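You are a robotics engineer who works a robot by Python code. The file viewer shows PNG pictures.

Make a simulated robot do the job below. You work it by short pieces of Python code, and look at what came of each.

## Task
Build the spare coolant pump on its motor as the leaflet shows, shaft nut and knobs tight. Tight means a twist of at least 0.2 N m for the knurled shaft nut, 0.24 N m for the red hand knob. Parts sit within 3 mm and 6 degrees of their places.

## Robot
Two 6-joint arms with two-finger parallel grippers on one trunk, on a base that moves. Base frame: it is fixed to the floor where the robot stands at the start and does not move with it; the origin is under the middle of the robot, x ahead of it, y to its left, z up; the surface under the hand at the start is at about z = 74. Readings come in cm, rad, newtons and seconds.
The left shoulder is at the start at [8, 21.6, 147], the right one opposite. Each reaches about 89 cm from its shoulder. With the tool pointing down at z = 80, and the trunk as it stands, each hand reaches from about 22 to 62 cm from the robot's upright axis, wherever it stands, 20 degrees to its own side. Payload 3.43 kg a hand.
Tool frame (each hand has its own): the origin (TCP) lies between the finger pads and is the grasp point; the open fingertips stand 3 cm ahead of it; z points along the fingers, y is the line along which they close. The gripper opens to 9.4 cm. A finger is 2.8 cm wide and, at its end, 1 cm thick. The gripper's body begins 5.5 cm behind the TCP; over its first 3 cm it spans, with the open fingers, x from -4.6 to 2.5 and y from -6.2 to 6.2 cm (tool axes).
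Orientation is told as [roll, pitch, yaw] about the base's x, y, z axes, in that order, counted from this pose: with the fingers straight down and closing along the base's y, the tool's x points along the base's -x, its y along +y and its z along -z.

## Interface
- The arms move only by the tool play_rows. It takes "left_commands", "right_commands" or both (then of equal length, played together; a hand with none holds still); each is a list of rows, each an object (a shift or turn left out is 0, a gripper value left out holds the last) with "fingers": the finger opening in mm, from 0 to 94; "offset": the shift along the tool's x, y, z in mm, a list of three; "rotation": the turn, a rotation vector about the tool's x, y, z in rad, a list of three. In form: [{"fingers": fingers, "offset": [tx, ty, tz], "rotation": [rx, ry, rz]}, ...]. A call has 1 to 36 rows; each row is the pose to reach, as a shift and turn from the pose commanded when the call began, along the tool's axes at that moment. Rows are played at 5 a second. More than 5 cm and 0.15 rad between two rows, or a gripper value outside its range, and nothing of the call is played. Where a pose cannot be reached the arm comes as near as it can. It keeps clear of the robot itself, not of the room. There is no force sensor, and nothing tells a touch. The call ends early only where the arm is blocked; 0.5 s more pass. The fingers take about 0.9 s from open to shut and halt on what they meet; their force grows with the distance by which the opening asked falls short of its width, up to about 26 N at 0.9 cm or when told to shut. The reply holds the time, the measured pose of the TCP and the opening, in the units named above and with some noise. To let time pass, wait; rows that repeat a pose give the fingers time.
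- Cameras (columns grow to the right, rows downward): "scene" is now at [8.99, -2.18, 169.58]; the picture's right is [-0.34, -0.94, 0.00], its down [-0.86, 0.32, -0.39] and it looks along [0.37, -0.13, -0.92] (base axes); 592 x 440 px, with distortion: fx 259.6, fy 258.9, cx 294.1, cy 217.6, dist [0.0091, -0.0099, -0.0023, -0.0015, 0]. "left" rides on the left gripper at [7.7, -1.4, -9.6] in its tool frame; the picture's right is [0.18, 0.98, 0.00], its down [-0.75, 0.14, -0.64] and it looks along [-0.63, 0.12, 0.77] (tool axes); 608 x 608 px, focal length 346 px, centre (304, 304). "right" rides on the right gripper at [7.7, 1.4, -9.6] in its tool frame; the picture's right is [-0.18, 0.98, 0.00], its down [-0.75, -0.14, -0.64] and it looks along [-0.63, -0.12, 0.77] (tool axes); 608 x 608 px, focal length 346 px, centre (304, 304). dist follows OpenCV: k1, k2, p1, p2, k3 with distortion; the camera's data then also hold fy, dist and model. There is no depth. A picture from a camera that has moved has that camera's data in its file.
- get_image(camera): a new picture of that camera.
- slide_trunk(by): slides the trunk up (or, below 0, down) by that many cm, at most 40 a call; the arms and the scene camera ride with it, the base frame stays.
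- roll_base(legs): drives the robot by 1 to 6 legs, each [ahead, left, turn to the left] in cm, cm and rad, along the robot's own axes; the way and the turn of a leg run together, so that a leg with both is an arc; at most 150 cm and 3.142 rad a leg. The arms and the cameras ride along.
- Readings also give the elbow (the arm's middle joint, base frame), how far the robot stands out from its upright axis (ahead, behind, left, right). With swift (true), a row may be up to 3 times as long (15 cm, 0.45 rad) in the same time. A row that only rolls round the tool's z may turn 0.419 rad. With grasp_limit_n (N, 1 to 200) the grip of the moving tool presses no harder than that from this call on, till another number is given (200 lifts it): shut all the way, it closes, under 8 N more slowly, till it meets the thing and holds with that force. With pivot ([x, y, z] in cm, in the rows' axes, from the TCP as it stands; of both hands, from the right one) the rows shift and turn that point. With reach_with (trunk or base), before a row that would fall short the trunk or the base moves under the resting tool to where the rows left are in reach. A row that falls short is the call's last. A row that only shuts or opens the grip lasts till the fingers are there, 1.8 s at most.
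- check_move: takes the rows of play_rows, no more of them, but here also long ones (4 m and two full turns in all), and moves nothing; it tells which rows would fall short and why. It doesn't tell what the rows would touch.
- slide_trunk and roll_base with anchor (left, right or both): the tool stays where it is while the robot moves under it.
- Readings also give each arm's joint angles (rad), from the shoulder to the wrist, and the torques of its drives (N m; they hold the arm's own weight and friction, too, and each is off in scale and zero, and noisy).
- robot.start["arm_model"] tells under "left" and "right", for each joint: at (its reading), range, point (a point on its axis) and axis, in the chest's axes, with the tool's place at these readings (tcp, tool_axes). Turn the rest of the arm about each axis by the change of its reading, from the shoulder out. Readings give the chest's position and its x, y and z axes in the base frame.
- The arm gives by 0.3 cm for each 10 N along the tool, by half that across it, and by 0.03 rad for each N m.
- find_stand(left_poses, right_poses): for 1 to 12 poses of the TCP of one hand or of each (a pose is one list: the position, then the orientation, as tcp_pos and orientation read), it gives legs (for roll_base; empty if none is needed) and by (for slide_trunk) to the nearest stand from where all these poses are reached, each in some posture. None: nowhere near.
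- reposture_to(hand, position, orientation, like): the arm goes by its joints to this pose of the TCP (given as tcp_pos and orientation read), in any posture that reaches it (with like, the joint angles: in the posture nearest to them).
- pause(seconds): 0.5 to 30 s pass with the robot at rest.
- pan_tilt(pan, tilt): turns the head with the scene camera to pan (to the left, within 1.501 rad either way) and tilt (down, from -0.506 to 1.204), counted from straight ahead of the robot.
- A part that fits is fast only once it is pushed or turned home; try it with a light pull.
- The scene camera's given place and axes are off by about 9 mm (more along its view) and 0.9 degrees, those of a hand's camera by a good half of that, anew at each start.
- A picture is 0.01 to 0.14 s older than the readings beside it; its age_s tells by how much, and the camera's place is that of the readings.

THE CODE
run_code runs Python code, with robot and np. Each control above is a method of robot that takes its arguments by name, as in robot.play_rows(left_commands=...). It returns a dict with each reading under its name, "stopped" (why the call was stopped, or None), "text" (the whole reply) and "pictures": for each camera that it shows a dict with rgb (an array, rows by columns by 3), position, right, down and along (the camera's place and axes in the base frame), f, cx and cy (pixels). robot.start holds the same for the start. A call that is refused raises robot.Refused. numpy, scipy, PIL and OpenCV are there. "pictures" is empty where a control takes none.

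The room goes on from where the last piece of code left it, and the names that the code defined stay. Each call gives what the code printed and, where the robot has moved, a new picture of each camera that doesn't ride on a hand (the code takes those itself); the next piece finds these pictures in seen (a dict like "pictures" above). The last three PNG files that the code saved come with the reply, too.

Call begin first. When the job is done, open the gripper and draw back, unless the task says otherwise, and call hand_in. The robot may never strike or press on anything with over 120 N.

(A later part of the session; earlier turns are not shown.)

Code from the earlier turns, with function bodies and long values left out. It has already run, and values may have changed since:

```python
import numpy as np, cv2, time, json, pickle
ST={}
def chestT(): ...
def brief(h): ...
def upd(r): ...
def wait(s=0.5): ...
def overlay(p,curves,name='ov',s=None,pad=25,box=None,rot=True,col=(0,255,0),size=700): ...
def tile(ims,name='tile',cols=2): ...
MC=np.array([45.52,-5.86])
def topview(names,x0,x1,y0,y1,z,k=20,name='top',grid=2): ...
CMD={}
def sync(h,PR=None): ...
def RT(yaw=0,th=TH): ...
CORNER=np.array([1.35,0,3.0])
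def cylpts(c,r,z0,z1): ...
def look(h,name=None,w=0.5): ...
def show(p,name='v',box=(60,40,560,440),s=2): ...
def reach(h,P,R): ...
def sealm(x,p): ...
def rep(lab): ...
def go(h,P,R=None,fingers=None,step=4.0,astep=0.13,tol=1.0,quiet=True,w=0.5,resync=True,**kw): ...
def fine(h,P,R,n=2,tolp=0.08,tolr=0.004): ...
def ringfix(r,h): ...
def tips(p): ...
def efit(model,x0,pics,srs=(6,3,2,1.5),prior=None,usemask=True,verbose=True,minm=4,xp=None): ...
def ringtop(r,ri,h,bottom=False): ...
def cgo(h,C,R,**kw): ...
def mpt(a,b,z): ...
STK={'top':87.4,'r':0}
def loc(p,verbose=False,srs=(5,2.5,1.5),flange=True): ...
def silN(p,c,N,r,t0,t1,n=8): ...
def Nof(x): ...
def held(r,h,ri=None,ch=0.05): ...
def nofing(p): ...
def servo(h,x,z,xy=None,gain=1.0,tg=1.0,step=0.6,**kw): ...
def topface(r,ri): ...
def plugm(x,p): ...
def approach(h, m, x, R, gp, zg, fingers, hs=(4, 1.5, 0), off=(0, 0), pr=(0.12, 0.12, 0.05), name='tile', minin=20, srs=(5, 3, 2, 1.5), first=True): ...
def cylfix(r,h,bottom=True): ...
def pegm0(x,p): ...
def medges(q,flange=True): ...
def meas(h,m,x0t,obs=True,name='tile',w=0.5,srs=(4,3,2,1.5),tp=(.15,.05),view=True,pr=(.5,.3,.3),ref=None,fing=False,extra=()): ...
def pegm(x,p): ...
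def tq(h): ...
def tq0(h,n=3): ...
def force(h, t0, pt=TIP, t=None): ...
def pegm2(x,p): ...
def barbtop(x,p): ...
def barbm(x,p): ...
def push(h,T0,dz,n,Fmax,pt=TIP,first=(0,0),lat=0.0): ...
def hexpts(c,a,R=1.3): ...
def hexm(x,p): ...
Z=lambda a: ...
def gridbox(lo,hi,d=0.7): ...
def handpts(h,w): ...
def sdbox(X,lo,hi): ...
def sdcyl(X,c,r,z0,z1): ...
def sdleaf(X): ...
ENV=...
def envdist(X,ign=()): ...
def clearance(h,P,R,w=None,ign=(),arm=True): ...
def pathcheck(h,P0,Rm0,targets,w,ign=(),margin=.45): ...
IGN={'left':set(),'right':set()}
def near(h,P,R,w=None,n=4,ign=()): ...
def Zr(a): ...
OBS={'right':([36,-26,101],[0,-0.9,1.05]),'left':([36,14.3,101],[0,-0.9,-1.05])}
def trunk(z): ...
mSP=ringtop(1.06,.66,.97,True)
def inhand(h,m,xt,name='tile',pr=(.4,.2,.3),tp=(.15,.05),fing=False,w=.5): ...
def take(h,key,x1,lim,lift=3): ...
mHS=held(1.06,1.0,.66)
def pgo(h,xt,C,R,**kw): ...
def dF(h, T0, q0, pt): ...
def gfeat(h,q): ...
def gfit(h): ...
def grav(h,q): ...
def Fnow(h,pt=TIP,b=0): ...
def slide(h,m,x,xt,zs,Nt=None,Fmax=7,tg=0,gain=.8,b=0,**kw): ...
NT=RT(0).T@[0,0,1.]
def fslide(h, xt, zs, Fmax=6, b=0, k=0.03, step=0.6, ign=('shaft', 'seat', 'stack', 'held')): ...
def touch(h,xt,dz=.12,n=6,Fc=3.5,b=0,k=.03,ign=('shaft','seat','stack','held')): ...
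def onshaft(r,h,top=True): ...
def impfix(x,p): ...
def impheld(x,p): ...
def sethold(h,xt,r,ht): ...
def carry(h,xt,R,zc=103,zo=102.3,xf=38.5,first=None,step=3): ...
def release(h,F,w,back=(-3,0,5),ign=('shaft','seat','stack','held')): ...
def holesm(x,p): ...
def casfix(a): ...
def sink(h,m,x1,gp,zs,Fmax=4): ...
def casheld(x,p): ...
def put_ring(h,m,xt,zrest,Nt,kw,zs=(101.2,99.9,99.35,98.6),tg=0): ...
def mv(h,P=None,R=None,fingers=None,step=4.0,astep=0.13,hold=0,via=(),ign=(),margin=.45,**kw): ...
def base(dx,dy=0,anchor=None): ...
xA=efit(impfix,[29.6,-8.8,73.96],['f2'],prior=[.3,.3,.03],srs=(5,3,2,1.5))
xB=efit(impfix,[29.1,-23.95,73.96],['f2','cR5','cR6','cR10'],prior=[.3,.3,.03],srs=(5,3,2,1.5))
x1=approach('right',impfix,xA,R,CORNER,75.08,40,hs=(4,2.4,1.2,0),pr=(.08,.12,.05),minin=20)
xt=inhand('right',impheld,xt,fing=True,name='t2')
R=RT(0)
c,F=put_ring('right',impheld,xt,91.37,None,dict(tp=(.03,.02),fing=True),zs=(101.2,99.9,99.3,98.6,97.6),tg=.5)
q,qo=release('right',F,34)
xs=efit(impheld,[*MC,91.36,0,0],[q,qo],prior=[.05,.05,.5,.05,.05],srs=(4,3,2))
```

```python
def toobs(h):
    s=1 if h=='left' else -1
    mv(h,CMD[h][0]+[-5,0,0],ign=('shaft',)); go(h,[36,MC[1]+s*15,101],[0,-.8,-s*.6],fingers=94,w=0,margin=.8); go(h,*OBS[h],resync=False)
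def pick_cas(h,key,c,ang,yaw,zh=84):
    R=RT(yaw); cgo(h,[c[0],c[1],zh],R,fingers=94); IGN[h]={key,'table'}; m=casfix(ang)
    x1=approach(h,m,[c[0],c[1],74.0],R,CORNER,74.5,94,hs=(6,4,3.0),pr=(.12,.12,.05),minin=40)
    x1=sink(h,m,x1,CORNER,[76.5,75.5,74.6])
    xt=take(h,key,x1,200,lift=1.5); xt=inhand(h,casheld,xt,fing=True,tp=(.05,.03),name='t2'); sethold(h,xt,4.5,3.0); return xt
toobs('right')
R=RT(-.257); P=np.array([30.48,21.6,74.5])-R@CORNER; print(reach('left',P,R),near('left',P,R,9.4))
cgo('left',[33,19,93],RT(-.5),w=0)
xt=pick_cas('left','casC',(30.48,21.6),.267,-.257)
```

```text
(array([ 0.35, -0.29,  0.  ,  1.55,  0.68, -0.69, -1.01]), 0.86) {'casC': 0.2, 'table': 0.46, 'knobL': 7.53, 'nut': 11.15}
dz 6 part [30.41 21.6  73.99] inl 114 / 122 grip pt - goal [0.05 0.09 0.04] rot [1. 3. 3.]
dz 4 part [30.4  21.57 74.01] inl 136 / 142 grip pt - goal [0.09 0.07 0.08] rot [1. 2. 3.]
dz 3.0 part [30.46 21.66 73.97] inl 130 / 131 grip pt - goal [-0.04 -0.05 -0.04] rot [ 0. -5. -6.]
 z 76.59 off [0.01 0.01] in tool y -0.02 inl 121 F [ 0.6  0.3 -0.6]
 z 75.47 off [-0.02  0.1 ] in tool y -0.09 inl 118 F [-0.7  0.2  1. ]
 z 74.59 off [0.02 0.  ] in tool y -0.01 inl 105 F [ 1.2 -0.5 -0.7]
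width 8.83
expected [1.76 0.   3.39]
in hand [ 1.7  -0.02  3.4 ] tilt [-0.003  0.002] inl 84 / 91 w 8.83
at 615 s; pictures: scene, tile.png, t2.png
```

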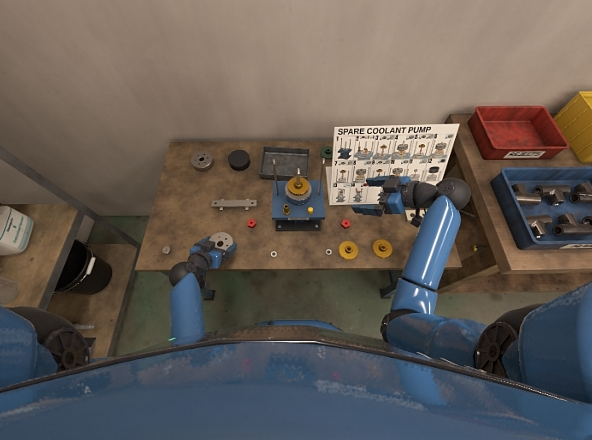

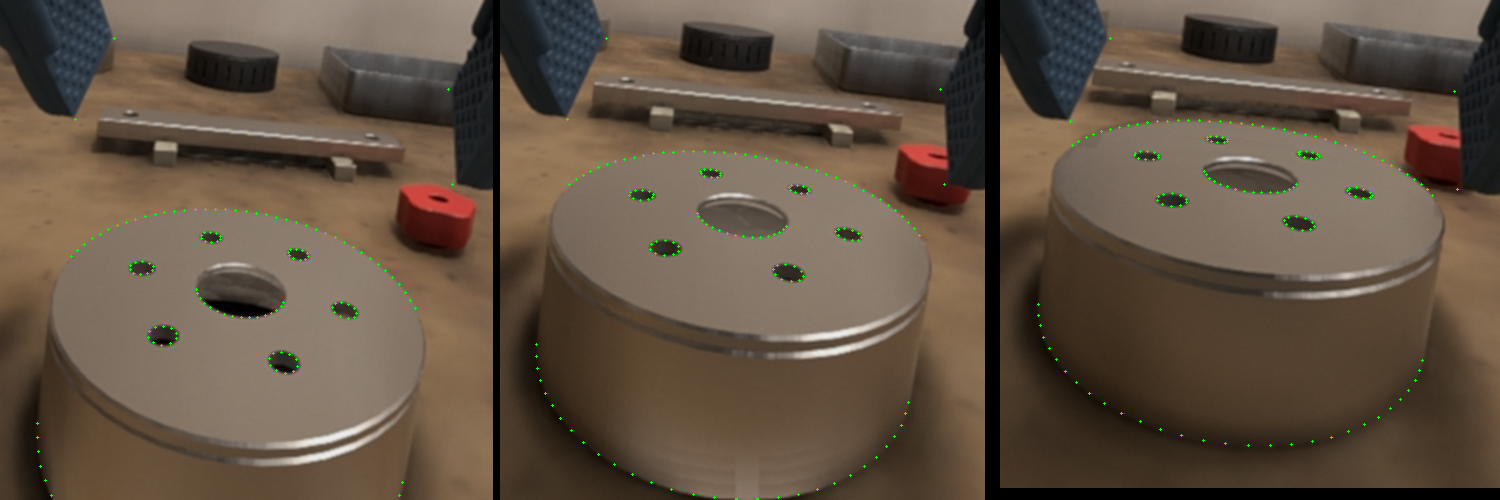

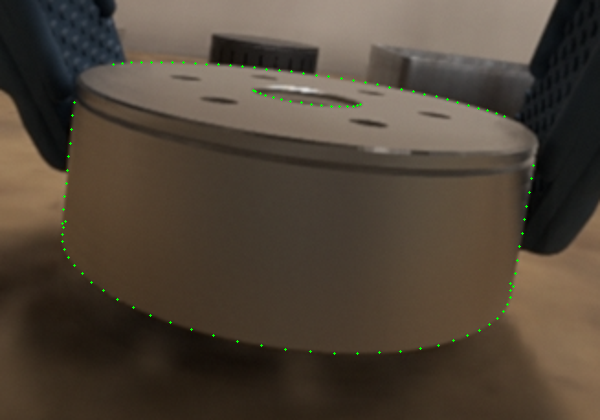

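```python
def put_cas(h,xt,zrest):
    x,xt=meas(h,casheld,xt,w=0,fing=True,tp=(.03,.02))
    if np.abs(x[3:5]).max()>.05 or np.linalg.norm(x[:2]-MC)>.5: raise RuntimeError('check the part')
    b=tq0(h,2)-grav(h,ST[h+'_joint angles']); kw=dict(b=b,fing=True,tp=(.02,.02),pr=(.1,.05,.1),Fmax=4,obs=False)
    z0=min(100.7,x[2]-1); zs=list(np.linspace(z0,zrest+1.4,int(np.ceil((z0-zrest-1.4)/1.9))+1))+[zrest+.75]
    x,xt=slide(h,casheld,x,xt,zs,tg=.6,**kw)
    if abs(x[2]-zs[-1])>.3: raise RuntimeError('stuck')
    x,xt=slide(h,casheld,x,xt,[zrest+.45,zrest+.17],tg=.3,gain=.6,**kw)
    c,F=touch(h,xt,b=b,Fc=4.5,n=5)
    if abs(c[2]-zrest)>.15: raise RuntimeError('rest height off')
    q,qo=release(h,F-[0,0,2],94,back=(-2.5,0,5))
    xs=efit(casheld,[*MC,zrest,0,0],[q,qo],prior=[.2,.2,.5,.05,.05],srs=(4,3,2))
    xh=efit(holesm,[*xs[:2],xs[2]+3,np.pi/6,2.6,.3],[q],prior=[.1,.1,.1,.3,.01,.01],srs=(3,2))
    tile([overlay(a,casheld(xs,a),name=None,size=650,pad=45) for a in(q,qo)],'t2')
    STK['top']=zrest+3; ENV['stack']=('c',MC,4.5,86,zrest+3)
R=RT(0); carry('left',xt,R,xf=37.5,first=([33,19,88],RT(-.1)))
put_cas('left',xt,90.38)
```

```text
off [-0.26  0.24] z 102.46 tilt [0.003 0.001] inl 144 / 172 | tool [ 1.71 -0.01  3.43] w 8.83 | defl [-0.28  0.24  0.19] loc 152 [-0.11  0.06  0.07] tq [0.02, 14.69] [8.68, -0.58, 1.02, -0.07]
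off [-0.04  0.01] z 100.65 tilt [0.003 0.001] inl 87 / 93 | tool [ 1.71 -0.01  3.43] w 8.83 | defl [-0.26  0.2   0.14] loc 158 [-0.11  0.15  0.02] tq [-0.14, 14.53] [9.03, -0.58, 1.02, -0.03]
      F [-0.2  0.1  0. ]
off [-0.01 -0.03] z 99.01 tilt [0.002 0.002] inl 90 / 93 | tool [ 1.71 -0.01  3.43] w 8.83 | defl [-0.25  0.18  0.24] loc 137 [-0.08  0.07  0.05] tq [0.09, 14.37] [9.25, -0.62, 0.93, -0.07]
      F [ 0.2 -0.3 -0.3]
off [0.01 0.  ] z 97.20 tilt [ 0.005 -0.007] inl 80 / 88 | tool [ 1.71 -0.01  3.44] w 8.83 | defl [-0.23  0.15  0.32] loc 119 [-0.06 -0.04 -0.02] tq [-0.1, 14.18] [9.16, -0.68, 0.95, -0.05]
      F [-0.1 -0.2 -0. ]
off [-0.1   0.04] z 95.35 tilt [-0.002 -0.007] inl 72 / 84 | tool [ 1.72 -0.01  3.44] w 8.83 | defl [-0.34  0.18  0.32] loc 99 [-0.07  0.04  0.04] tq [0.04, 14.18] [9.34, -0.66, 0.95, 0.0]
      F [-0.2 -0.1 -0.1]
off [-0.07  0.02] z 93.58 tilt [0.001 0.002] inl 82 / 90 | tool [ 1.73 -0.02  3.42] w 8.83 | defl [-0.37  0.22  0.34] loc 112 [-0.14  0.1   0.04] tq [0.12, 14.04] [9.49, -0.66, 0.95, -0.03]
      F [-0.1 -0.2 -0.2]
off [ 0.05 -0.03] z 91.67 tilt [0.001 0.002] inl 75 / 82 | tool [ 1.73 -0.02  3.42] w 8.83 | defl [-0.3   0.19  0.23] loc 127 [-0.22  0.06  0.07] tq [-0.22, 13.11] [9.06, -0.77, 0.99, -0.06]
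      F [-0.8 -0.1  0.8]
off [-0.03 -0.03] z 91.18 tilt [0.001 0.002] inl 71 / 83 | tool [ 1.73 -0.02  3.42] w 8.83 | defl [-0.34  0.17  0.27] loc 123 [-0.05  0.06  0.06] tq [0.09, 13.83] [9.36, -0.67, 0.89, 0.01]
      F [-0.2 -0.2  0.1]
off [ 0.03 -0.04] z 90.85 tilt [0.003 0.002] inl 83 / 89 | tool [ 1.73 -0.02  3.42] w 8.83 | defl [-0.29  0.15  0.29] loc 117 [-0.07  0.01 -0.  ] tq [-0.21, 13.69] [9.36, -0.67, 0.94, -0.03]
      F [-0.1  0.   0. ]
off [ 0.   -0.04] z 90.48 tilt [0.001 0.002] inl 79 / 88 | tool [ 1.73 -0.02  3.42] w 8.83 | defl [-0.31  0.13  0.22] loc 119 [-0.06  0.    0.09] tq [-0.01, 13.94] [9.61, -0.71, 0.92, 0.01]
      F [ 0.1 -0.2 -0.5]
  off [-0.06  0.01] z 90.38 F [0.2 0.4 1.4]
  off [-0.07  0.01] z 90.37 F [1.  0.1 4.4]
  off [-0.08  0.01] z 90.37 F [2.2 0.2 5.3]
fit [45.43  -5.855 90.407  0.003  0.004] n 180 inl 143 med 0.21
fit [45.43  -5.845 93.386  0.528  2.599  0.302] n 72 inl 72 med 0.07
at 643 s; pictures: scene, tile.png, t2.png
```

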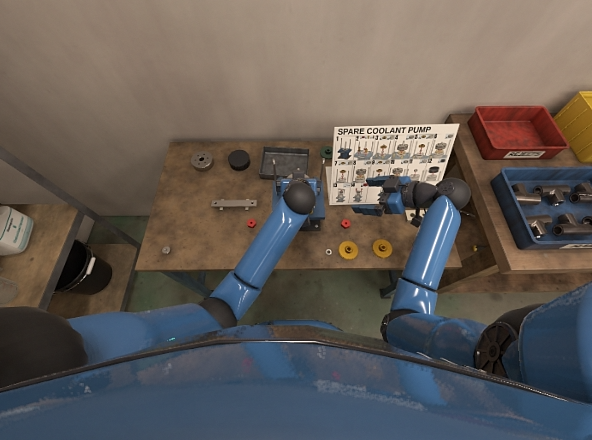

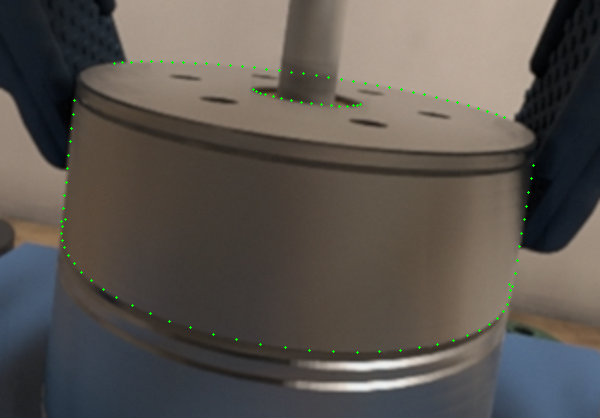

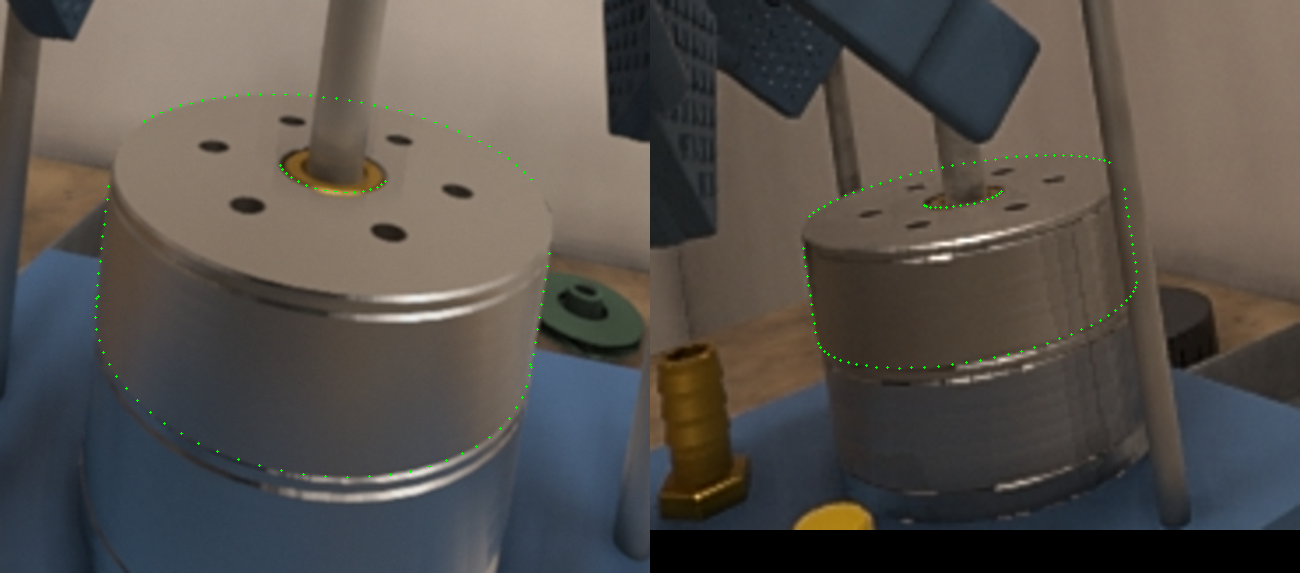

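```python
mv('left',CMD['left'][0]+[-8,0,2],ign=('shaft',)); go('left',[30,3,92],RT(0,.35),fingers=40,w=0); go('left',[30,3,86],RT(0,.15),resync=False)
p=look('left','sp',0); topview(['sp'],23,33,-2,8,75,k=60,grid=1)
xC=efit(mSP,[27.6,3,74],[p],prior=[.5,.5,.03],srs=(8,5,3,2,1.5)); overlay(p,mSP(xC,p),size=400)
```

```text
fit [27.873  2.975 73.99 ] n 88 inl 63 med 0.4
at 647 s; pictures: scene, top.png, ov.png
```

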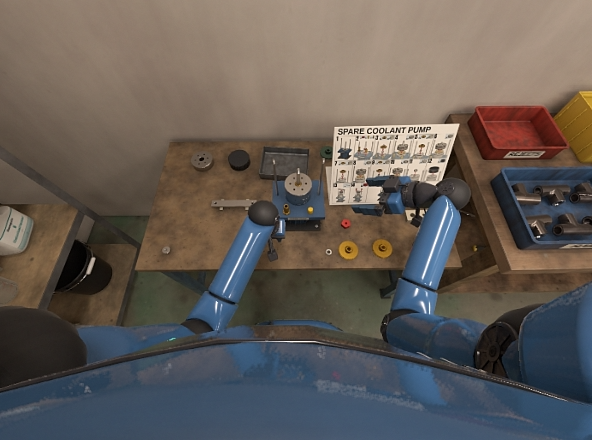

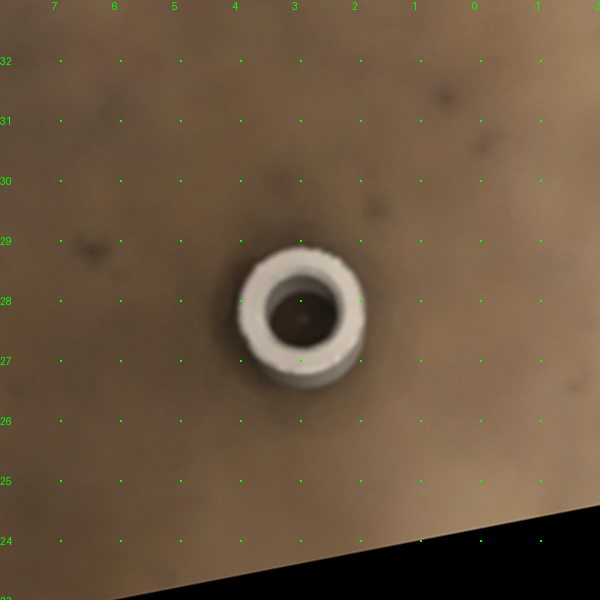

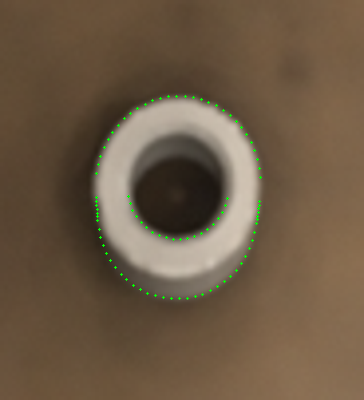

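```python
R=RT(0); cgo('left',[27.87,2.98,82],R); IGN['left']={'table','spC'}
x1=approach('left',mSP,[27.85,2.98,74.0],R,CORNER,74.07,40,hs=(4.5,2.5,1.1,0),pr=(.08,.12,.05),minin=30)
xt=take('left','spC',x1,14); xt=inhand('left',mHS,xt,name='t1',tp=(.04,.04)); assert efit.inl>35 and 1.8<ST['left_gripper_width']<2.2
sethold('left',xt,1.06,1.0)
pgo('left',xt,[29,1,92],R,step=2.5,w=0); pgo('left',xt,[37,MC[1],103],R,step=2.5,resync=False); pgo('left',xt,[*MC,102.3],R,step=2)
c,F=put_ring('left',mHS,xt,93.38,NT,dict(tp=(.02,.02)))
q,qo=release('left',F,34); m=onshaft(1.06,1.0); xs=efit(m,[*MC,93.38],[q,qo],prior=[.04,.04,.5],srs=(4,3,2))
tile([overlay(a,m(xs,a),name=None,size=600,pad=45) for a in(q,qo)],'t2'); STK['top']=94.4
```

```text
dz 4.5 part [27.88  2.84 74.  ] inl 81 / 88 grip pt - goal [-0.06  0.12  0.  ] rot [ 1. -1.  1.]
dz 2.5 part [27.84  2.95 73.96] inl 83 / 88 grip pt - goal [ 0.16  0.04 -0.12] rot [ 1. -2.  0.]
dz 1.1 part [27.87  2.93 74.05] inl 74 / 82 grip pt - goal [-0.17 -0.02  0.16] rot [ 1. -1.  0.]
dz 0 part [27.85  3.02 74.03] inl 62 / 82 grip pt - goal [ 0.05 -0.04 -0.04] rot [ 1. -2.  2.]
width 2.09
expected [1.39 0.   2.96]
in hand [ 1.4  -0.01  3.01] tilt [-0.013 -0.005] inl 72 / 88 w 2.09
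off [-0.26  0.05] z 102.26 tilt [0.009 0.001] inl 88 / 145 | tool [ 1.45 -0.02  2.96] w 2.09 | defl [-0.19  0.07 -0.04] loc 145 [-0.09  0.11  0.05] tq [-0.11, 12.6] [7.55, -0.24, 0.53, -0.06]
off [-0.03  0.04] z 101.22 tilt [0.013 0.002] inl 83 / 144 | tool [1.43 0.   2.99] w 2.09 | defl [-0.21  0.07 -0.02] loc 158 [-0.04  0.03 -0.02] tq [-0.13, 12.96] [7.34, -0.33, 0.51, -0.07]
      F [ 0.  -0.1 -0. ]
off [ 0.07 -0.01] z 99.97 tilt [ 0.008 -0.003] inl 76 / 141 | tool [1.43 0.01 2.98] w 2.09 | defl [-0.12  0.05  0.05] loc 160 [-0.09  0.04  0.08] tq [-0.21, 12.77] [7.59, -0.31, 0.53, -0.01]
      F [ 0.2 -0.  -0.2]
off [ 0.05 -0.04] z 99.31 tilt [ 0.004 -0.004] inl 93 / 139 | tool [1.42 0.01 2.99] w 2.09 | defl [-0.1   0.01  0.01] loc 162 [-0.05  0.03  0.06] tq [-0.29, 12.61] [7.3, -0.34, 0.5, -0.01]
      F [-0.1 -0.   0.3]
off [ 0.02 -0.  ] z 98.54 tilt [ 0.008 -0.002] inl 97 / 136 | tool [1.41 0.01 3.01] w 2.09 | defl [-0.11  0.02 -0.03] loc 173 [-0.02  0.02  0.07] tq [-0.27, 12.81] [7.85, -0.34, 0.43, 0.0]
      F [ 1.1 -0.3 -0.9]
  off [ 0.06 -0.02] z 97.09 F [ 0.1  0.3 -0. ] w 2.09
  off [ 0.08 -0.02] z 95.35 F [-0.6  0.4  0.3] w 2.09
  off [0.04 0.  ] z 93.65 F [ 0.8 -0.3 -0.5] w 2.09
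  off [0.   0.03] z 93.50 F [0.9 0.3 0.6]
  off [0.01 0.01] z 93.35 F [ 0.  -0.1  0.9]
  off [0.01 0.01] z 93.35 F [0.3 0.2 2.9]
  off [0.02 0.  ] z 93.35 F [-0.5  2.4  5.6]
fit [45.499 -5.856 93.284] n 110 inl 75 med 0.38
at 683 s; pictures: scene, t1.png, tile.png, t2.png
```

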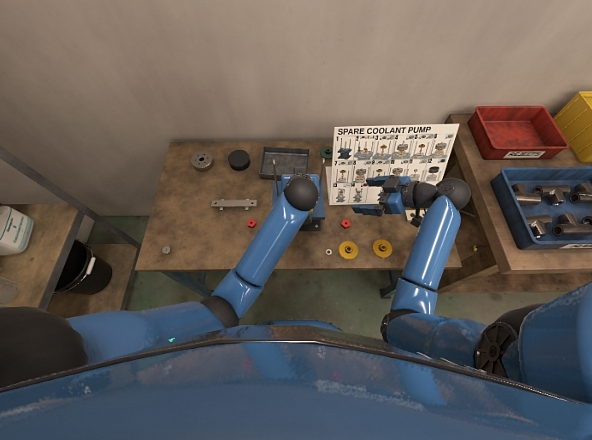

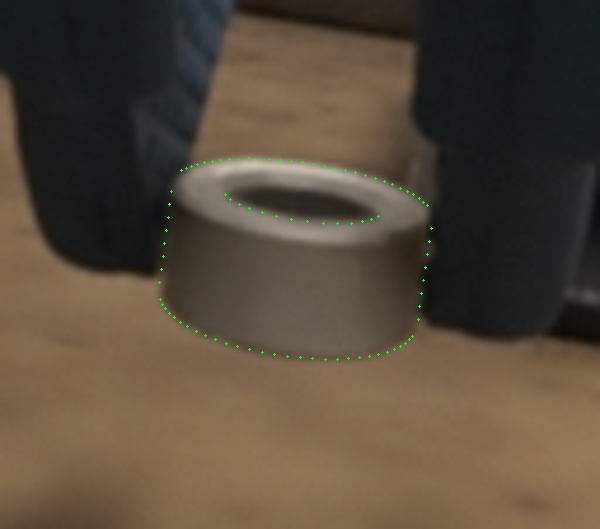

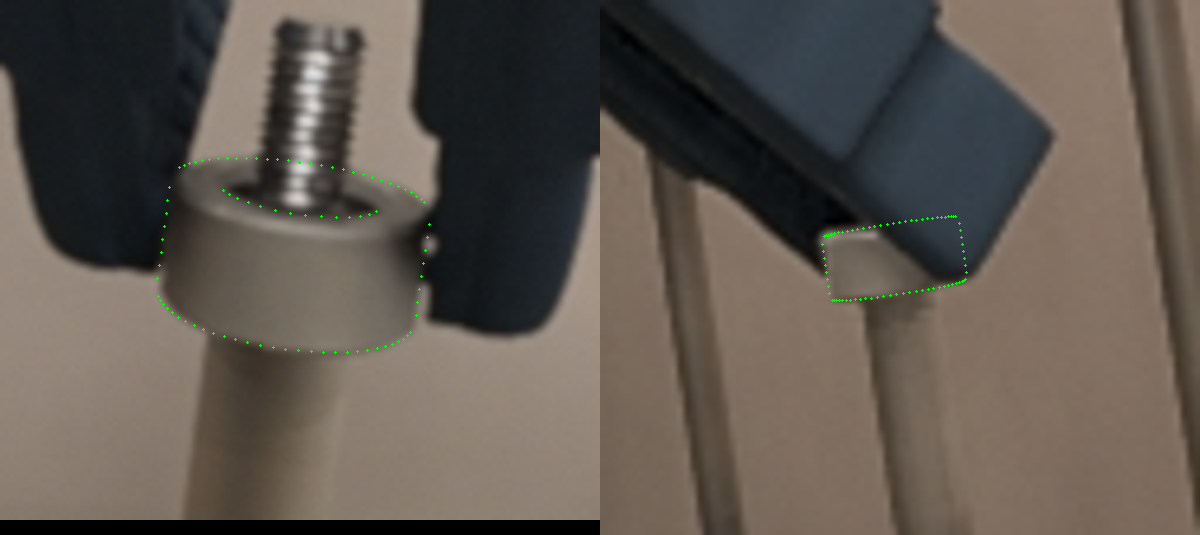

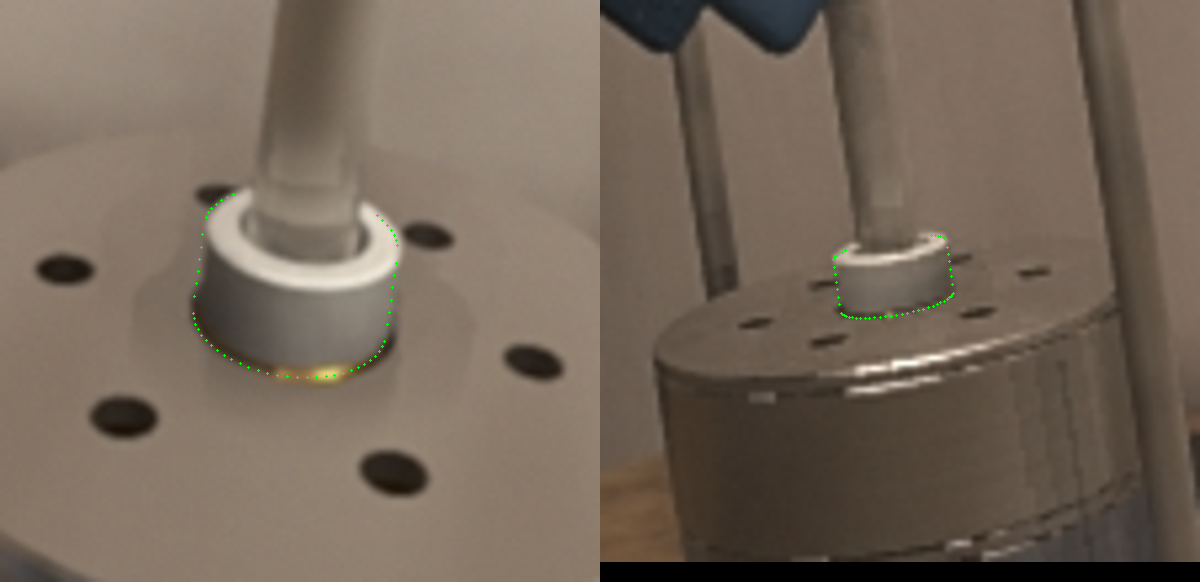

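```python
toobs('left'); R=RT(0)
cgo('right',[32,-24,94],RT(.3),w=0); cgo('right',[29.06,-24,83],RT(-.15),fingers=40,resync=False); IGN['right']={'impB','impBh'}
x1=approach('right',impfix,xB,RT(-.15),CORNER,75.08,40,hs=(4,2.4,1.2,0),pr=(.08,.12,.05),minin=30)
xt=take('right','impB',x1,22,lift=1.5); xt=inhand('right',impheld,xt,fing=True,name='t1'); assert efit.inl>35 and 1.8<ST['right_gripper_width']<2.2
sethold('right',xt,3.5,1.0)
pgo('right',xt,[31,-20,92],R,step=2.5,w=0); pgo('right',xt,[37,MC[1],103],R,step=2.5,resync=False); pgo('right',xt,[*MC,102.3],R,step=2)
c,F=put_ring('right',impheld,xt,94.36,None,dict(tp=(.03,.02),fing=True),zs=(101.2,99.9,99.3,98.6,97.6),tg=.5)
q,qo=release('right',F,34); xs=efit(impheld,[*MC,94.36,0,0],[q,qo],prior=[.05,.05,.5,.05,.05],srs=(4,3,2))
tile([overlay(a,impheld(xs,a),name=None,size=600,pad=45) for a in(q,qo)],'t2'); STK['top']=96.4; ENV['stack']=('c',MC,4.5,86,95.4)
```

```text
dz 4 part [ 29.07 -24.    73.96] inl 95 / 98 grip pt - goal [-0.23  0.11 -0.02] rot [2. 2. 3.]
dz 2.4 part [ 29.14 -24.    73.99] inl 78 / 85 grip pt - goal [0.03 0.01 0.  ] rot [2. 3. 3.]
dz 1.2 part [ 29.05 -23.94  73.97] inl 88 / 97 grip pt - goal [ 0.03 -0.02 -0.01] rot [-7.  2. -5.]
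dz 0 part [ 29.11 -23.9   74.02] inl 62 / 71 grip pt - goal [-0.02  0.06 -0.02] rot [-6.  2. -7.]
width 1.94
expected [2.07 0.   3.76]
in hand [2.08 0.01 3.71] tilt [-0.002  0.014] inl 65 / 84 w 1.92
off [0.27 0.15] z 102.37 tilt [-0.003  0.002] inl 111 / 148 | tool [2.04 0.03 3.84] w 1.92 | defl [0.13 0.14 0.14] loc 143 [-0.05  0.01  0.06] tq [-0.19, 13.91] [7.26, -0.45, 0.94, 0.0]
off [ 0.04 -0.14] z 101.16 tilt [-0.007  0.004] inl 117 / 154 | tool [2.02 0.03 3.88] w 1.92 | defl [ 0.08 -0.02  0.1 ] loc 157 [-0.06  0.04  0.13] tq [-0.26, 13.97] [7.48, -0.47, 0.94, -0.01]
      F [ 0.2  0.  -0.3]
off [-0.1   0.02] z 99.95 tilt [ 0.005 -0.007] inl 107 / 151 | tool [2.03 0.03 3.86] w 1.92 | defl [ 0.01 -0.    0.16] loc 161 [0.   0.01 0.05] tq [-0.06, 13.84] [7.38, -0.44, 0.94, 0.0]
      F [-0.4 -0.   0.2]
off [-0.18  0.03] z 99.29 tilt [ 0.007 -0.005] inl 96 / 159 | tool [2.12 0.03 3.68] w 1.92 | defl [0.02 0.04 0.07] loc 152 [-0.01 -0.03  0.03] tq [-0.23, 13.48] [7.75, -0.46, 0.95, -0.01]
      F [ 0.3  0.  -0.4]
off [ 0.02 -0.03] z 98.63 tilt [ 0.007 -0.007] inl 106 / 156 | tool [2.09 0.03 3.76] w 1.92 | defl [ 0.02 -0.    0.14] loc 155 [-0.01  0.03  0.06] tq [-0.17, 13.56] [7.77, -0.48, 0.91, -0.01]
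      F [ 0.4  0.1 -0.4]
off [ 0. -0.] z 97.66 tilt [ 0.01  -0.007] inl 110 / 152 | tool [2.1  0.03 3.76] w 1.92 | defl [ 0.03 -0.01  0.21] loc 153 [-0.01 -0.03  0.05] tq [-0.33, 13.63] [7.74, -0.49, 0.92, -0.01]
      F [ 0.2  0.  -0.4]
  off [-0.   -0.01] z 96.05 F [ 0.  -0.  -0.3] w 1.92
  off [-0.04  0.04] z 94.73 F [ 0.   0.1 -0.2] w 1.92
  off [-0.    0.04] z 94.56 F [-0.2  0.   0. ]
  off [-0.05  0.05] z 94.44 F [ 0.  -0.  -0.1]
  off [-0.05 -0.03] z 94.34 F [1.  0.1 0.6]
  off [-0.04 -0.03] z 94.33 F [-0.8 -0.4  4.1]
fit [45.538 -5.896 94.334  0.005 -0.001] n 183 inl 137 med 0.27
at 723 s; pictures: scene, t1.png, tile.png, t2.png
```

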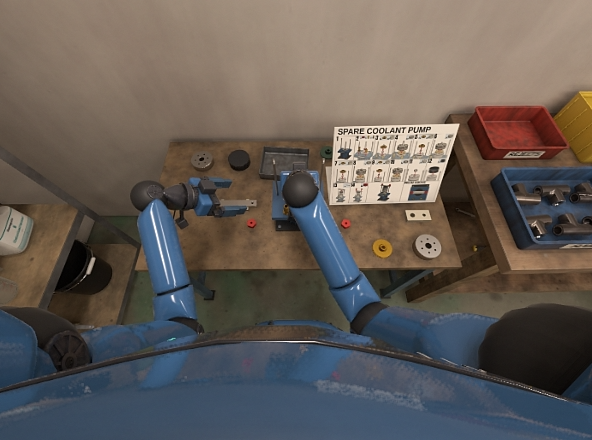

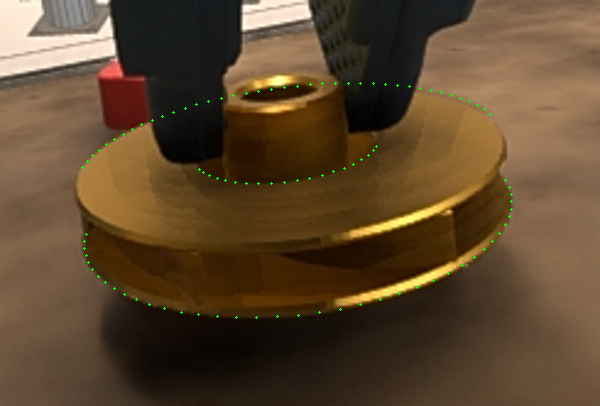

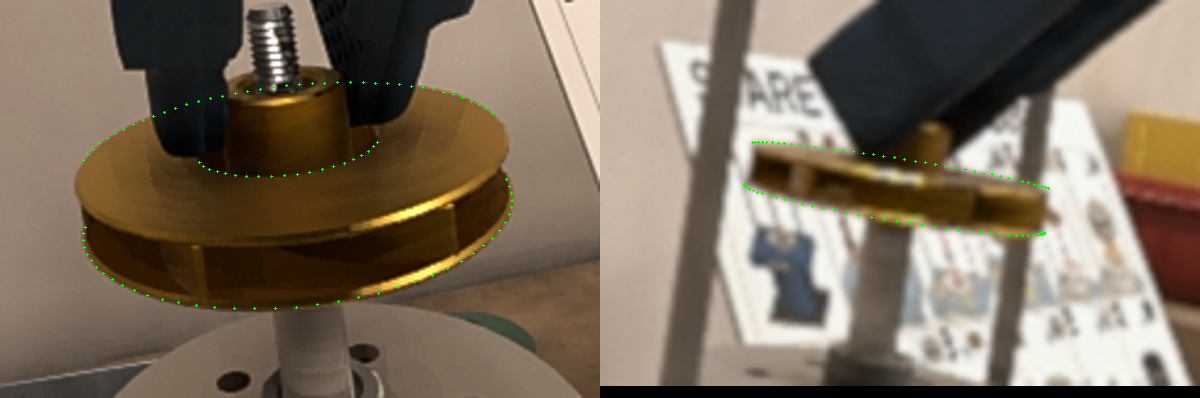

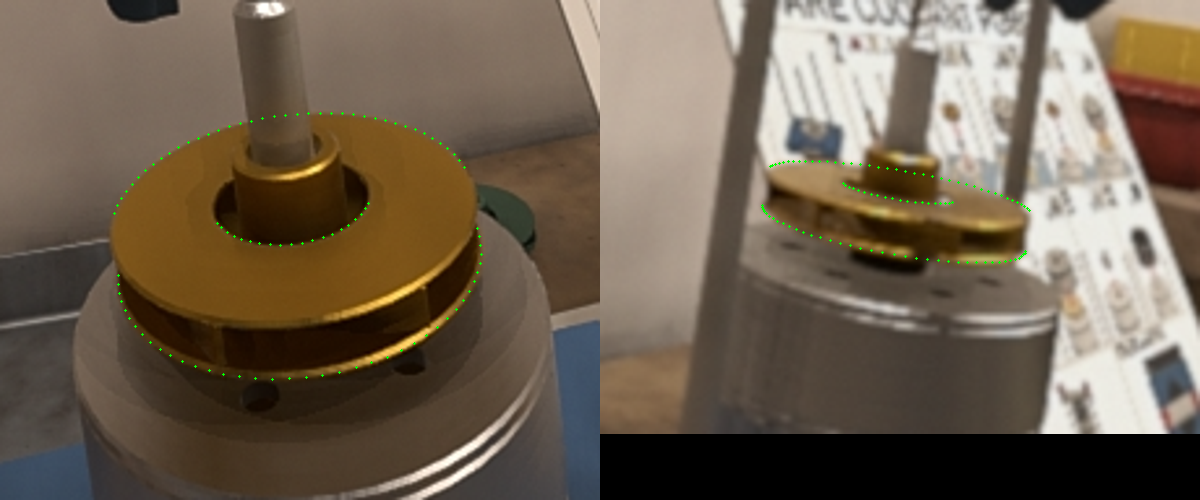

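```python
for yaw in(-.66,.388):
    R=RT(yaw); P=np.array([29.62,-52.1,74.5])-R@CORNER; print(reach('right',P,R),reach('right',P+[0,0,10],R),near('right',P,R,9.4))
mv('right',CMD['right'][0]+[-5,0,0],ign=('shaft',))
cgo('right',[37,-22,98],RT(0),w=0,fingers=94); cgo('right',[35,-45,88],RT(.3),w=0,resync=False)
xt=pick_cas('right','casD',(29.62,-52.1),-.136,.388,zh=82)
```

```text
(array([ 0.64, -0.12,  0.  ,  1.4 , -0.02, -0.5 ,  0.03]), 1.04) (array([ 0.64, -0.18,  0.  ,  1.79, -0.01, -0.82,  0.02]), 0.78) {'casD': 0.19, 'table': 0.46, 'block': 5.67, 'impD': 6.0}
(array([ 1.  ,  0.18,  0.  ,  1.05,  0.84, -1.21, -1.7 ]), 0.8) (array([ 1.  ,  0.1 ,  0.  ,  1.49,  0.78, -1.45, -1.44]), 0.55) {'casD': 0.19, 'table': 0.46, 'impD': 6.37, 'block': 6.75}
dz 6 part [ 29.64 -52.08  74.04] inl 102 / 119 grip pt - goal [ 0.14 -0.1   0.07] rot [-3. -2.  5.]
dz 4 part [ 29.57 -52.    74.02] inl 110 / 120 grip pt - goal [-0.06  0.05  0.  ] rot [-3. -2.  5.]
dz 3.0 part [ 29.52 -52.03  74.  ] inl 110 / 118 grip pt - goal [-0.02  0.03 -0.06] rot [ 7.  6. -4.]
 z 76.54 off [ 0.03 -0.01] in tool y -0.00 inl 124 F [-0.1 -0.   0.1]
 z 75.47 off [-0.05  0.02] in tool y -0.05 inl 122 F [-1.   0.2  0.4]
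 z 74.66 off [-0.01 -0.05] in tool y 0.04 inl 117 F [-0.1 -0.1  0.3]
width 8.81
expected [1.79 0.   3.48]
in hand [ 1.81 -0.01  3.55] tilt [-0.001 -0.001] inl 83 / 88 w 8.81
at 740 s; pictures: scene, tile.png, t2.png
```

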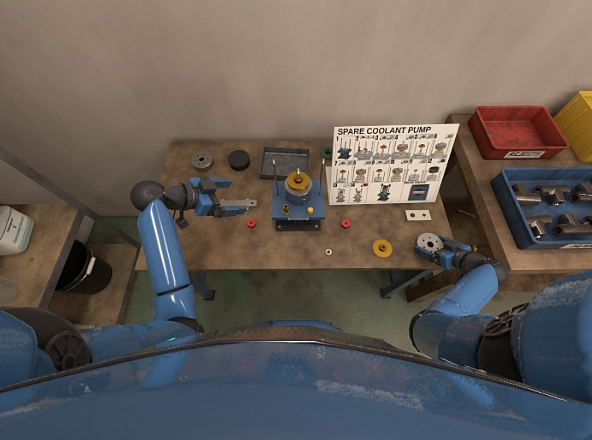

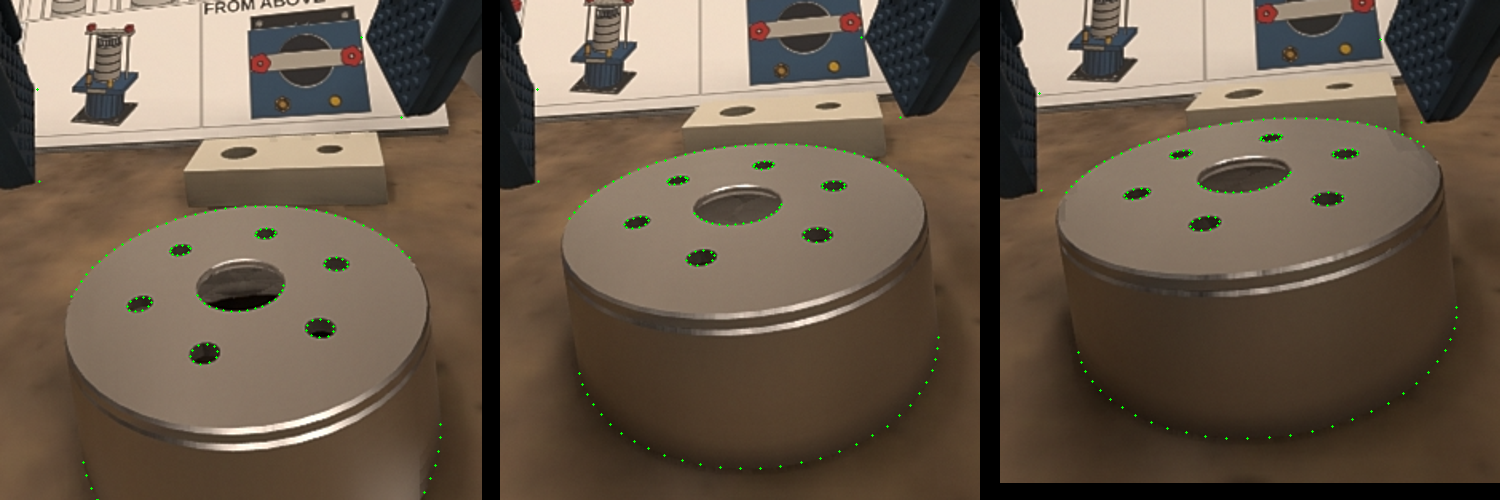

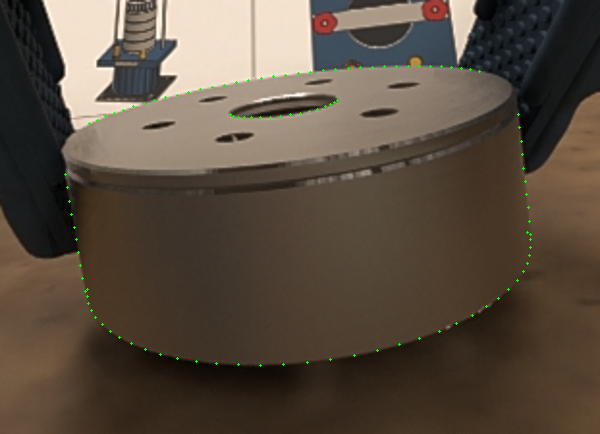

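```python
R=RT(0); pgo('right',xt,[32,-50,83],RT(.35),step=3,w=0)
carry('right',xt,R,xf=37.5,first=([37,-40,90],RT(.1)))
put_cas('right',xt,93.38)
```

```text
off [-0.18 -0.09] z 102.39 tilt [-0.006  0.01 ] inl 145 / 161 | tool [ 1.81 -0.01  3.56] w 8.81 | defl [-0.19 -0.08  0.1 ] loc 145 [ 0.05 -0.04  0.08] tq [-0.08, 14.97] [8.24, -0.59, 1.28, 0.0]
off [0.05 0.18] z 100.69 tilt [-0.004  0.001] inl 88 / 92 | tool [ 1.81 -0.    3.56] w 8.81 | defl [-0.11  0.12  0.09] loc 142 [0.01 0.07 0.08] tq [-0.07, 14.68] [8.6, -0.61, 1.27, 0.0]
      F [ 0.2  0.2 -0.1]
off [0.07 0.03] z 99.24 tilt [-0.004  0.001] inl 88 / 92 | tool [ 1.81 -0.01  3.56] w 8.81 | defl [-0.06  0.12  0.1 ] loc 107 [-0.03 -0.05  0.01] tq [-0.17, 14.99] [8.74, -0.61, 1.26, 0.01]
      F [ 0.4  0.1 -0.5]
off [-0.01 -0.04] z 97.81 tilt [-0.004  0.001] inl 84 / 90 | tool [ 1.8  -0.    3.56] w 8.81 | defl [-0.1   0.07  0.17] loc 113 [-0.04 -0.04  0.06] tq [-0.13, 14.97] [8.85, -0.62, 1.25, -0.01]
      F [ 0.4  0.1 -0.6]
off [0.01 0.11] z 96.22 tilt [0.007 0.001] inl 80 / 93 | tool [ 1.81 -0.    3.56] w 8.81 | defl [-0.05  0.19  0.14] loc 114 [0.03 0.05 0.02] tq [-0.14, 14.88] [8.9, -0.58, 1.22, -0.02]
      F [ 0.5  0.1 -0.5]
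off [-0.05 -0.01] z 94.83 tilt [0.001 0.001] inl 76 / 85 | tool [ 1.81 -0.    3.56] w 8.81 | defl [-0.11  0.16  0.18] loc 140 [-0.07 -0.06  0.  ] tq [-0.13, 14.47] [8.85, -0.64, 1.23, -0.02]
      F [ 0.1  0.2 -0.2]
off [0.   0.01] z 94.14 tilt [0.001 0.001] inl 82 / 91 | tool [ 1.81 -0.    3.55] w 8.81 | defl [-0.09  0.18  0.19] loc 161 [-0.04  0.01 -0.02] tq [-0.24, 14.58] [8.98, -0.65, 1.23, -0.03]
      F [ 0.4  0.1 -0.6]
off [0.09 0.02] z 93.80 tilt [0.002 0.001] inl 84 / 90 | tool [ 1.81 -0.    3.55] w 8.81 | defl [0.01 0.19 0.16] loc 165 [ 0.03 -0.06  0.11] tq [-0.13, 14.32] [8.97, -0.63, 1.21, -0.01]
      F [ 0.4  0.2 -0.3]
off [-0.06 -0.03] z 93.57 tilt [0.002 0.   ] inl 81 / 88 | tool [ 1.81 -0.    3.55] w 8.81 | defl [-0.09  0.15  0.17] loc 164 [-0.   -0.02  0.09] tq [0.04, 14.5] [8.82, -0.64, 1.24, -0.02]
      F [-0.3  0.2  0.1]
  off [-0.02 -0.02] z 93.43 F [ 0.1  0.1 -0.1]
  off [-0.06 -0.02] z 93.40 F [1.9 0.4 2.3]
  off [-0.06 -0.02] z 93.40 F [-0.5 -0.4  6.1]
fit [45.524 -5.933 93.4   -0.004 -0.005] n 187 inl 136 med 0.37
fit [45.523 -5.925 96.401  0.52   2.599  0.309] n 72 inl 72 med 0.1
at 768 s; pictures: scene, tile.png, t2.png
```

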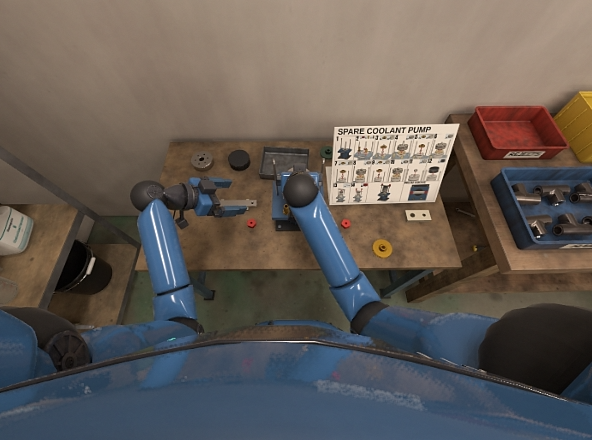

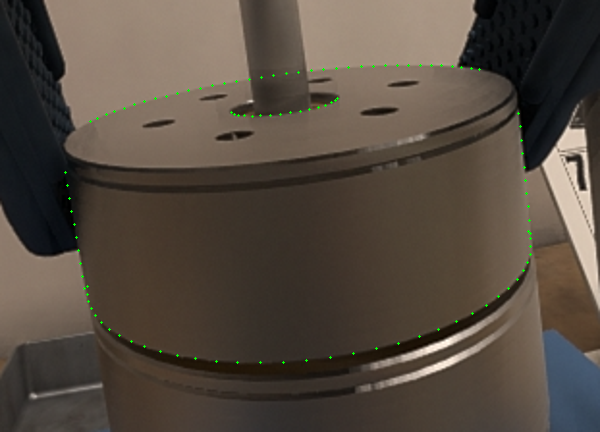

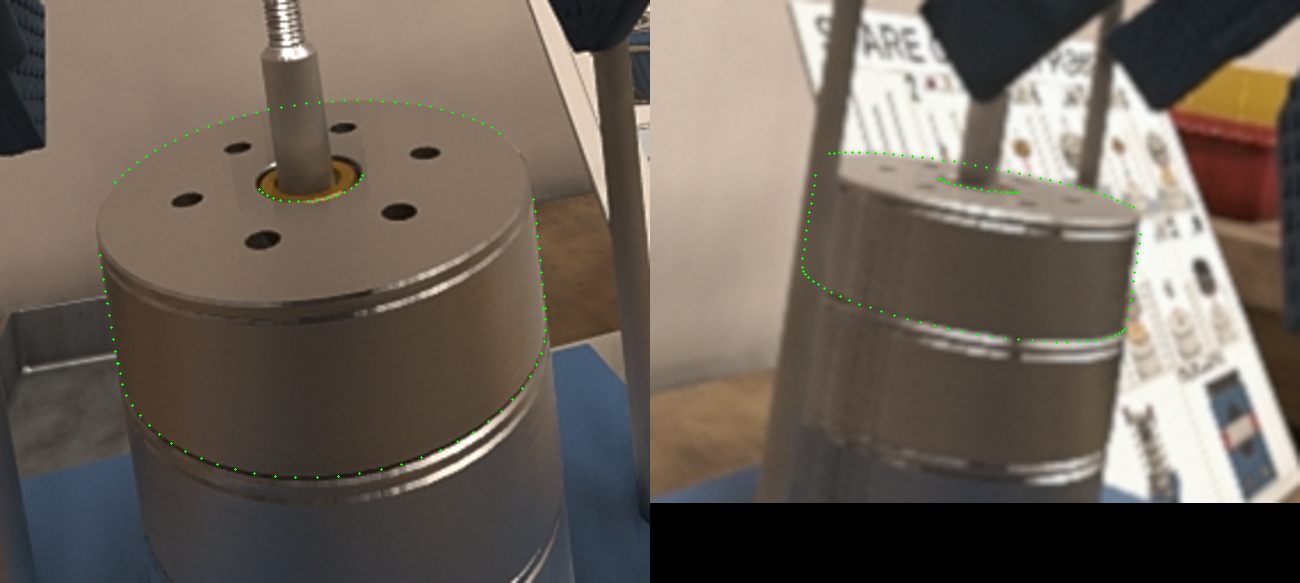

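```python
xD=efit(mSP,[28.35,-16.7,73.97],['f2'],prior=[.3,.3,.03],srs=(5,3,2,1.5))
R=RT(0); mv('right',CMD['right'][0]+[-8,0,0],ign=('shaft',)); cgo('right',[30,-15,92],R,fingers=40,w=0); cgo('right',[xD[0],xD[1],82],R,resync=False); IGN['right']={'table','spD'}
x1=approach('right',mSP,[xD[0],xD[1],73.97],R,CORNER,74.07,40,hs=(4.5,2.5,1.1,0),pr=(.08,.12,.05),minin=30)
xt=take('right','spD',x1,14); xt=inhand('right',mHS,xt,name='t1',tp=(.04,.04)); assert efit.inl>35 and 1.8<ST['right_gripper_width']<2.2
sethold('right',xt,1.06,1.0)
pgo('right',xt,[30,-14,92],R,step=2.5,w=0); pgo('right',xt,[37,MC[1],103],R,step=2.5,resync=False); pgo('right',xt,[*MC,102.3],R,step=2)
c,F=put_ring('right',mHS,xt,96.37,NT,dict(tp=(.02,.02)))
q,qo=release('right',F,34); m=onshaft(1.06,1.0); xs=efit(m,[*MC,96.38],[q,qo],prior=[.04,.04,.5],srs=(4,3,2))
tile([overlay(a,m(xs,a),name=None,size=600,pad=45) for a in(q,qo)],'t2'); STK['top']=97.4
```

```text
fit [ 28.331 -16.784  73.963] n 71 inl 58 med 0.27
dz 4.5 part [ 28.48 -16.71  74.04] inl 86 / 91 grip pt - goal [ 0.04 -0.    0.07] rot [-1. -6.  1.]
dz 2.5 part [ 28.31 -16.83  73.97] inl 87 / 92 grip pt - goal [ 0.02 -0.09 -0.  ] rot [-3.  5. -8.]
dz 1.1 part [ 28.36 -16.75  74.  ] inl 80 / 92 grip pt - goal [ 0.05  0.04 -0.11] rot [ 1. -3.  4.]
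dz 0 part [ 28.36 -16.81  74.05] inl 76 / 90 grip pt - goal [-0.05  0.04  0.09] rot [ 1. -2.  4.]
width 1.99
expected [1.39 0.   3.12]
in hand [ 1.33 -0.02  3.14] tilt [0.    0.002] inl 75 / 83 w 1.98
off [-0.26  0.16] z 102.37 tilt [ 0.014 -0.01 ] inl 108 / 133 | tool [1.43 0.02 2.99] w 1.98 | defl [-0.07  0.12  0.04] loc 152 [0.01 0.02 0.05] tq [-0.12, 12.83] [6.8, -0.37, 0.73, 0.0]
off [-0.35  0.03] z 101.17 tilt [ 0.015 -0.008] inl 84 / 116 | tool [1.59 0.11 2.68] w 1.98 | defl [-0.05  0.03 -0.11] loc 161 [ 0.04 -0.04  0.03] tq [0.01, 13.44] [6.94, -0.38, 0.73, 0.0]
      F [-0.1  0.1 -0.1]
off [ 0.21 -0.05] z 100.01 tilt [ 0.013 -0.01 ] inl 74 / 129 | tool [1.44 0.03 2.96] w 1.98 | defl [-0.07  0.05  0.1 ] loc 174 [-0.   -0.02  0.07] tq [0.67, 13.22] [6.79, -0.64, 0.83, -0.02]
      F [-1.8  0.9  0.7]
off [ 0.13 -0.11] z 99.26 tilt [-0.01  -0.003] inl 84 / 128 | tool [1.43 0.02 2.95] w 1.96 | defl [ 0.01 -0.04 -0.  ] loc 188 [ 0.03 -0.04  0.1 ] tq [-0.06, 13.06] [7.0, -0.33, 0.79, 0.0]
      F [-0.6 -0.2  0.4]
off [-0.01 -0.03] z 98.67 tilt [ 0.017 -0.005] inl 83 / 126 | tool [1.42 0.02 2.96] w 1.94 | defl [-0.03 -0.03  0.06] loc 186 [-0.01 -0.02  0.03] tq [-0.2, 12.98] [7.22, -0.39, 0.76, -0.01]
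      F [ 0.1 -0.  -0.2]
  off [-0.01  0.02] z 96.66 F [-0.2 -0.1 -0.1] w 1.97
  off [-0.01  0.02] z 96.53 F [-0.5  0.   0.1]
  off [-0.01  0.03] z 96.50 F [-1.8 -0.3  1.1]
  off [-0.06  0.03] z 96.42 F [ 1.  -0.4  2.5]
  off [-0.06  0.03] z 96.42 F [0.4 0.9 5.2]
fit [45.512 -5.877 96.376] n 109 inl 75 med 0.33
at 803 s; pictures: scene, t1.png, tile.png, t2.png
```

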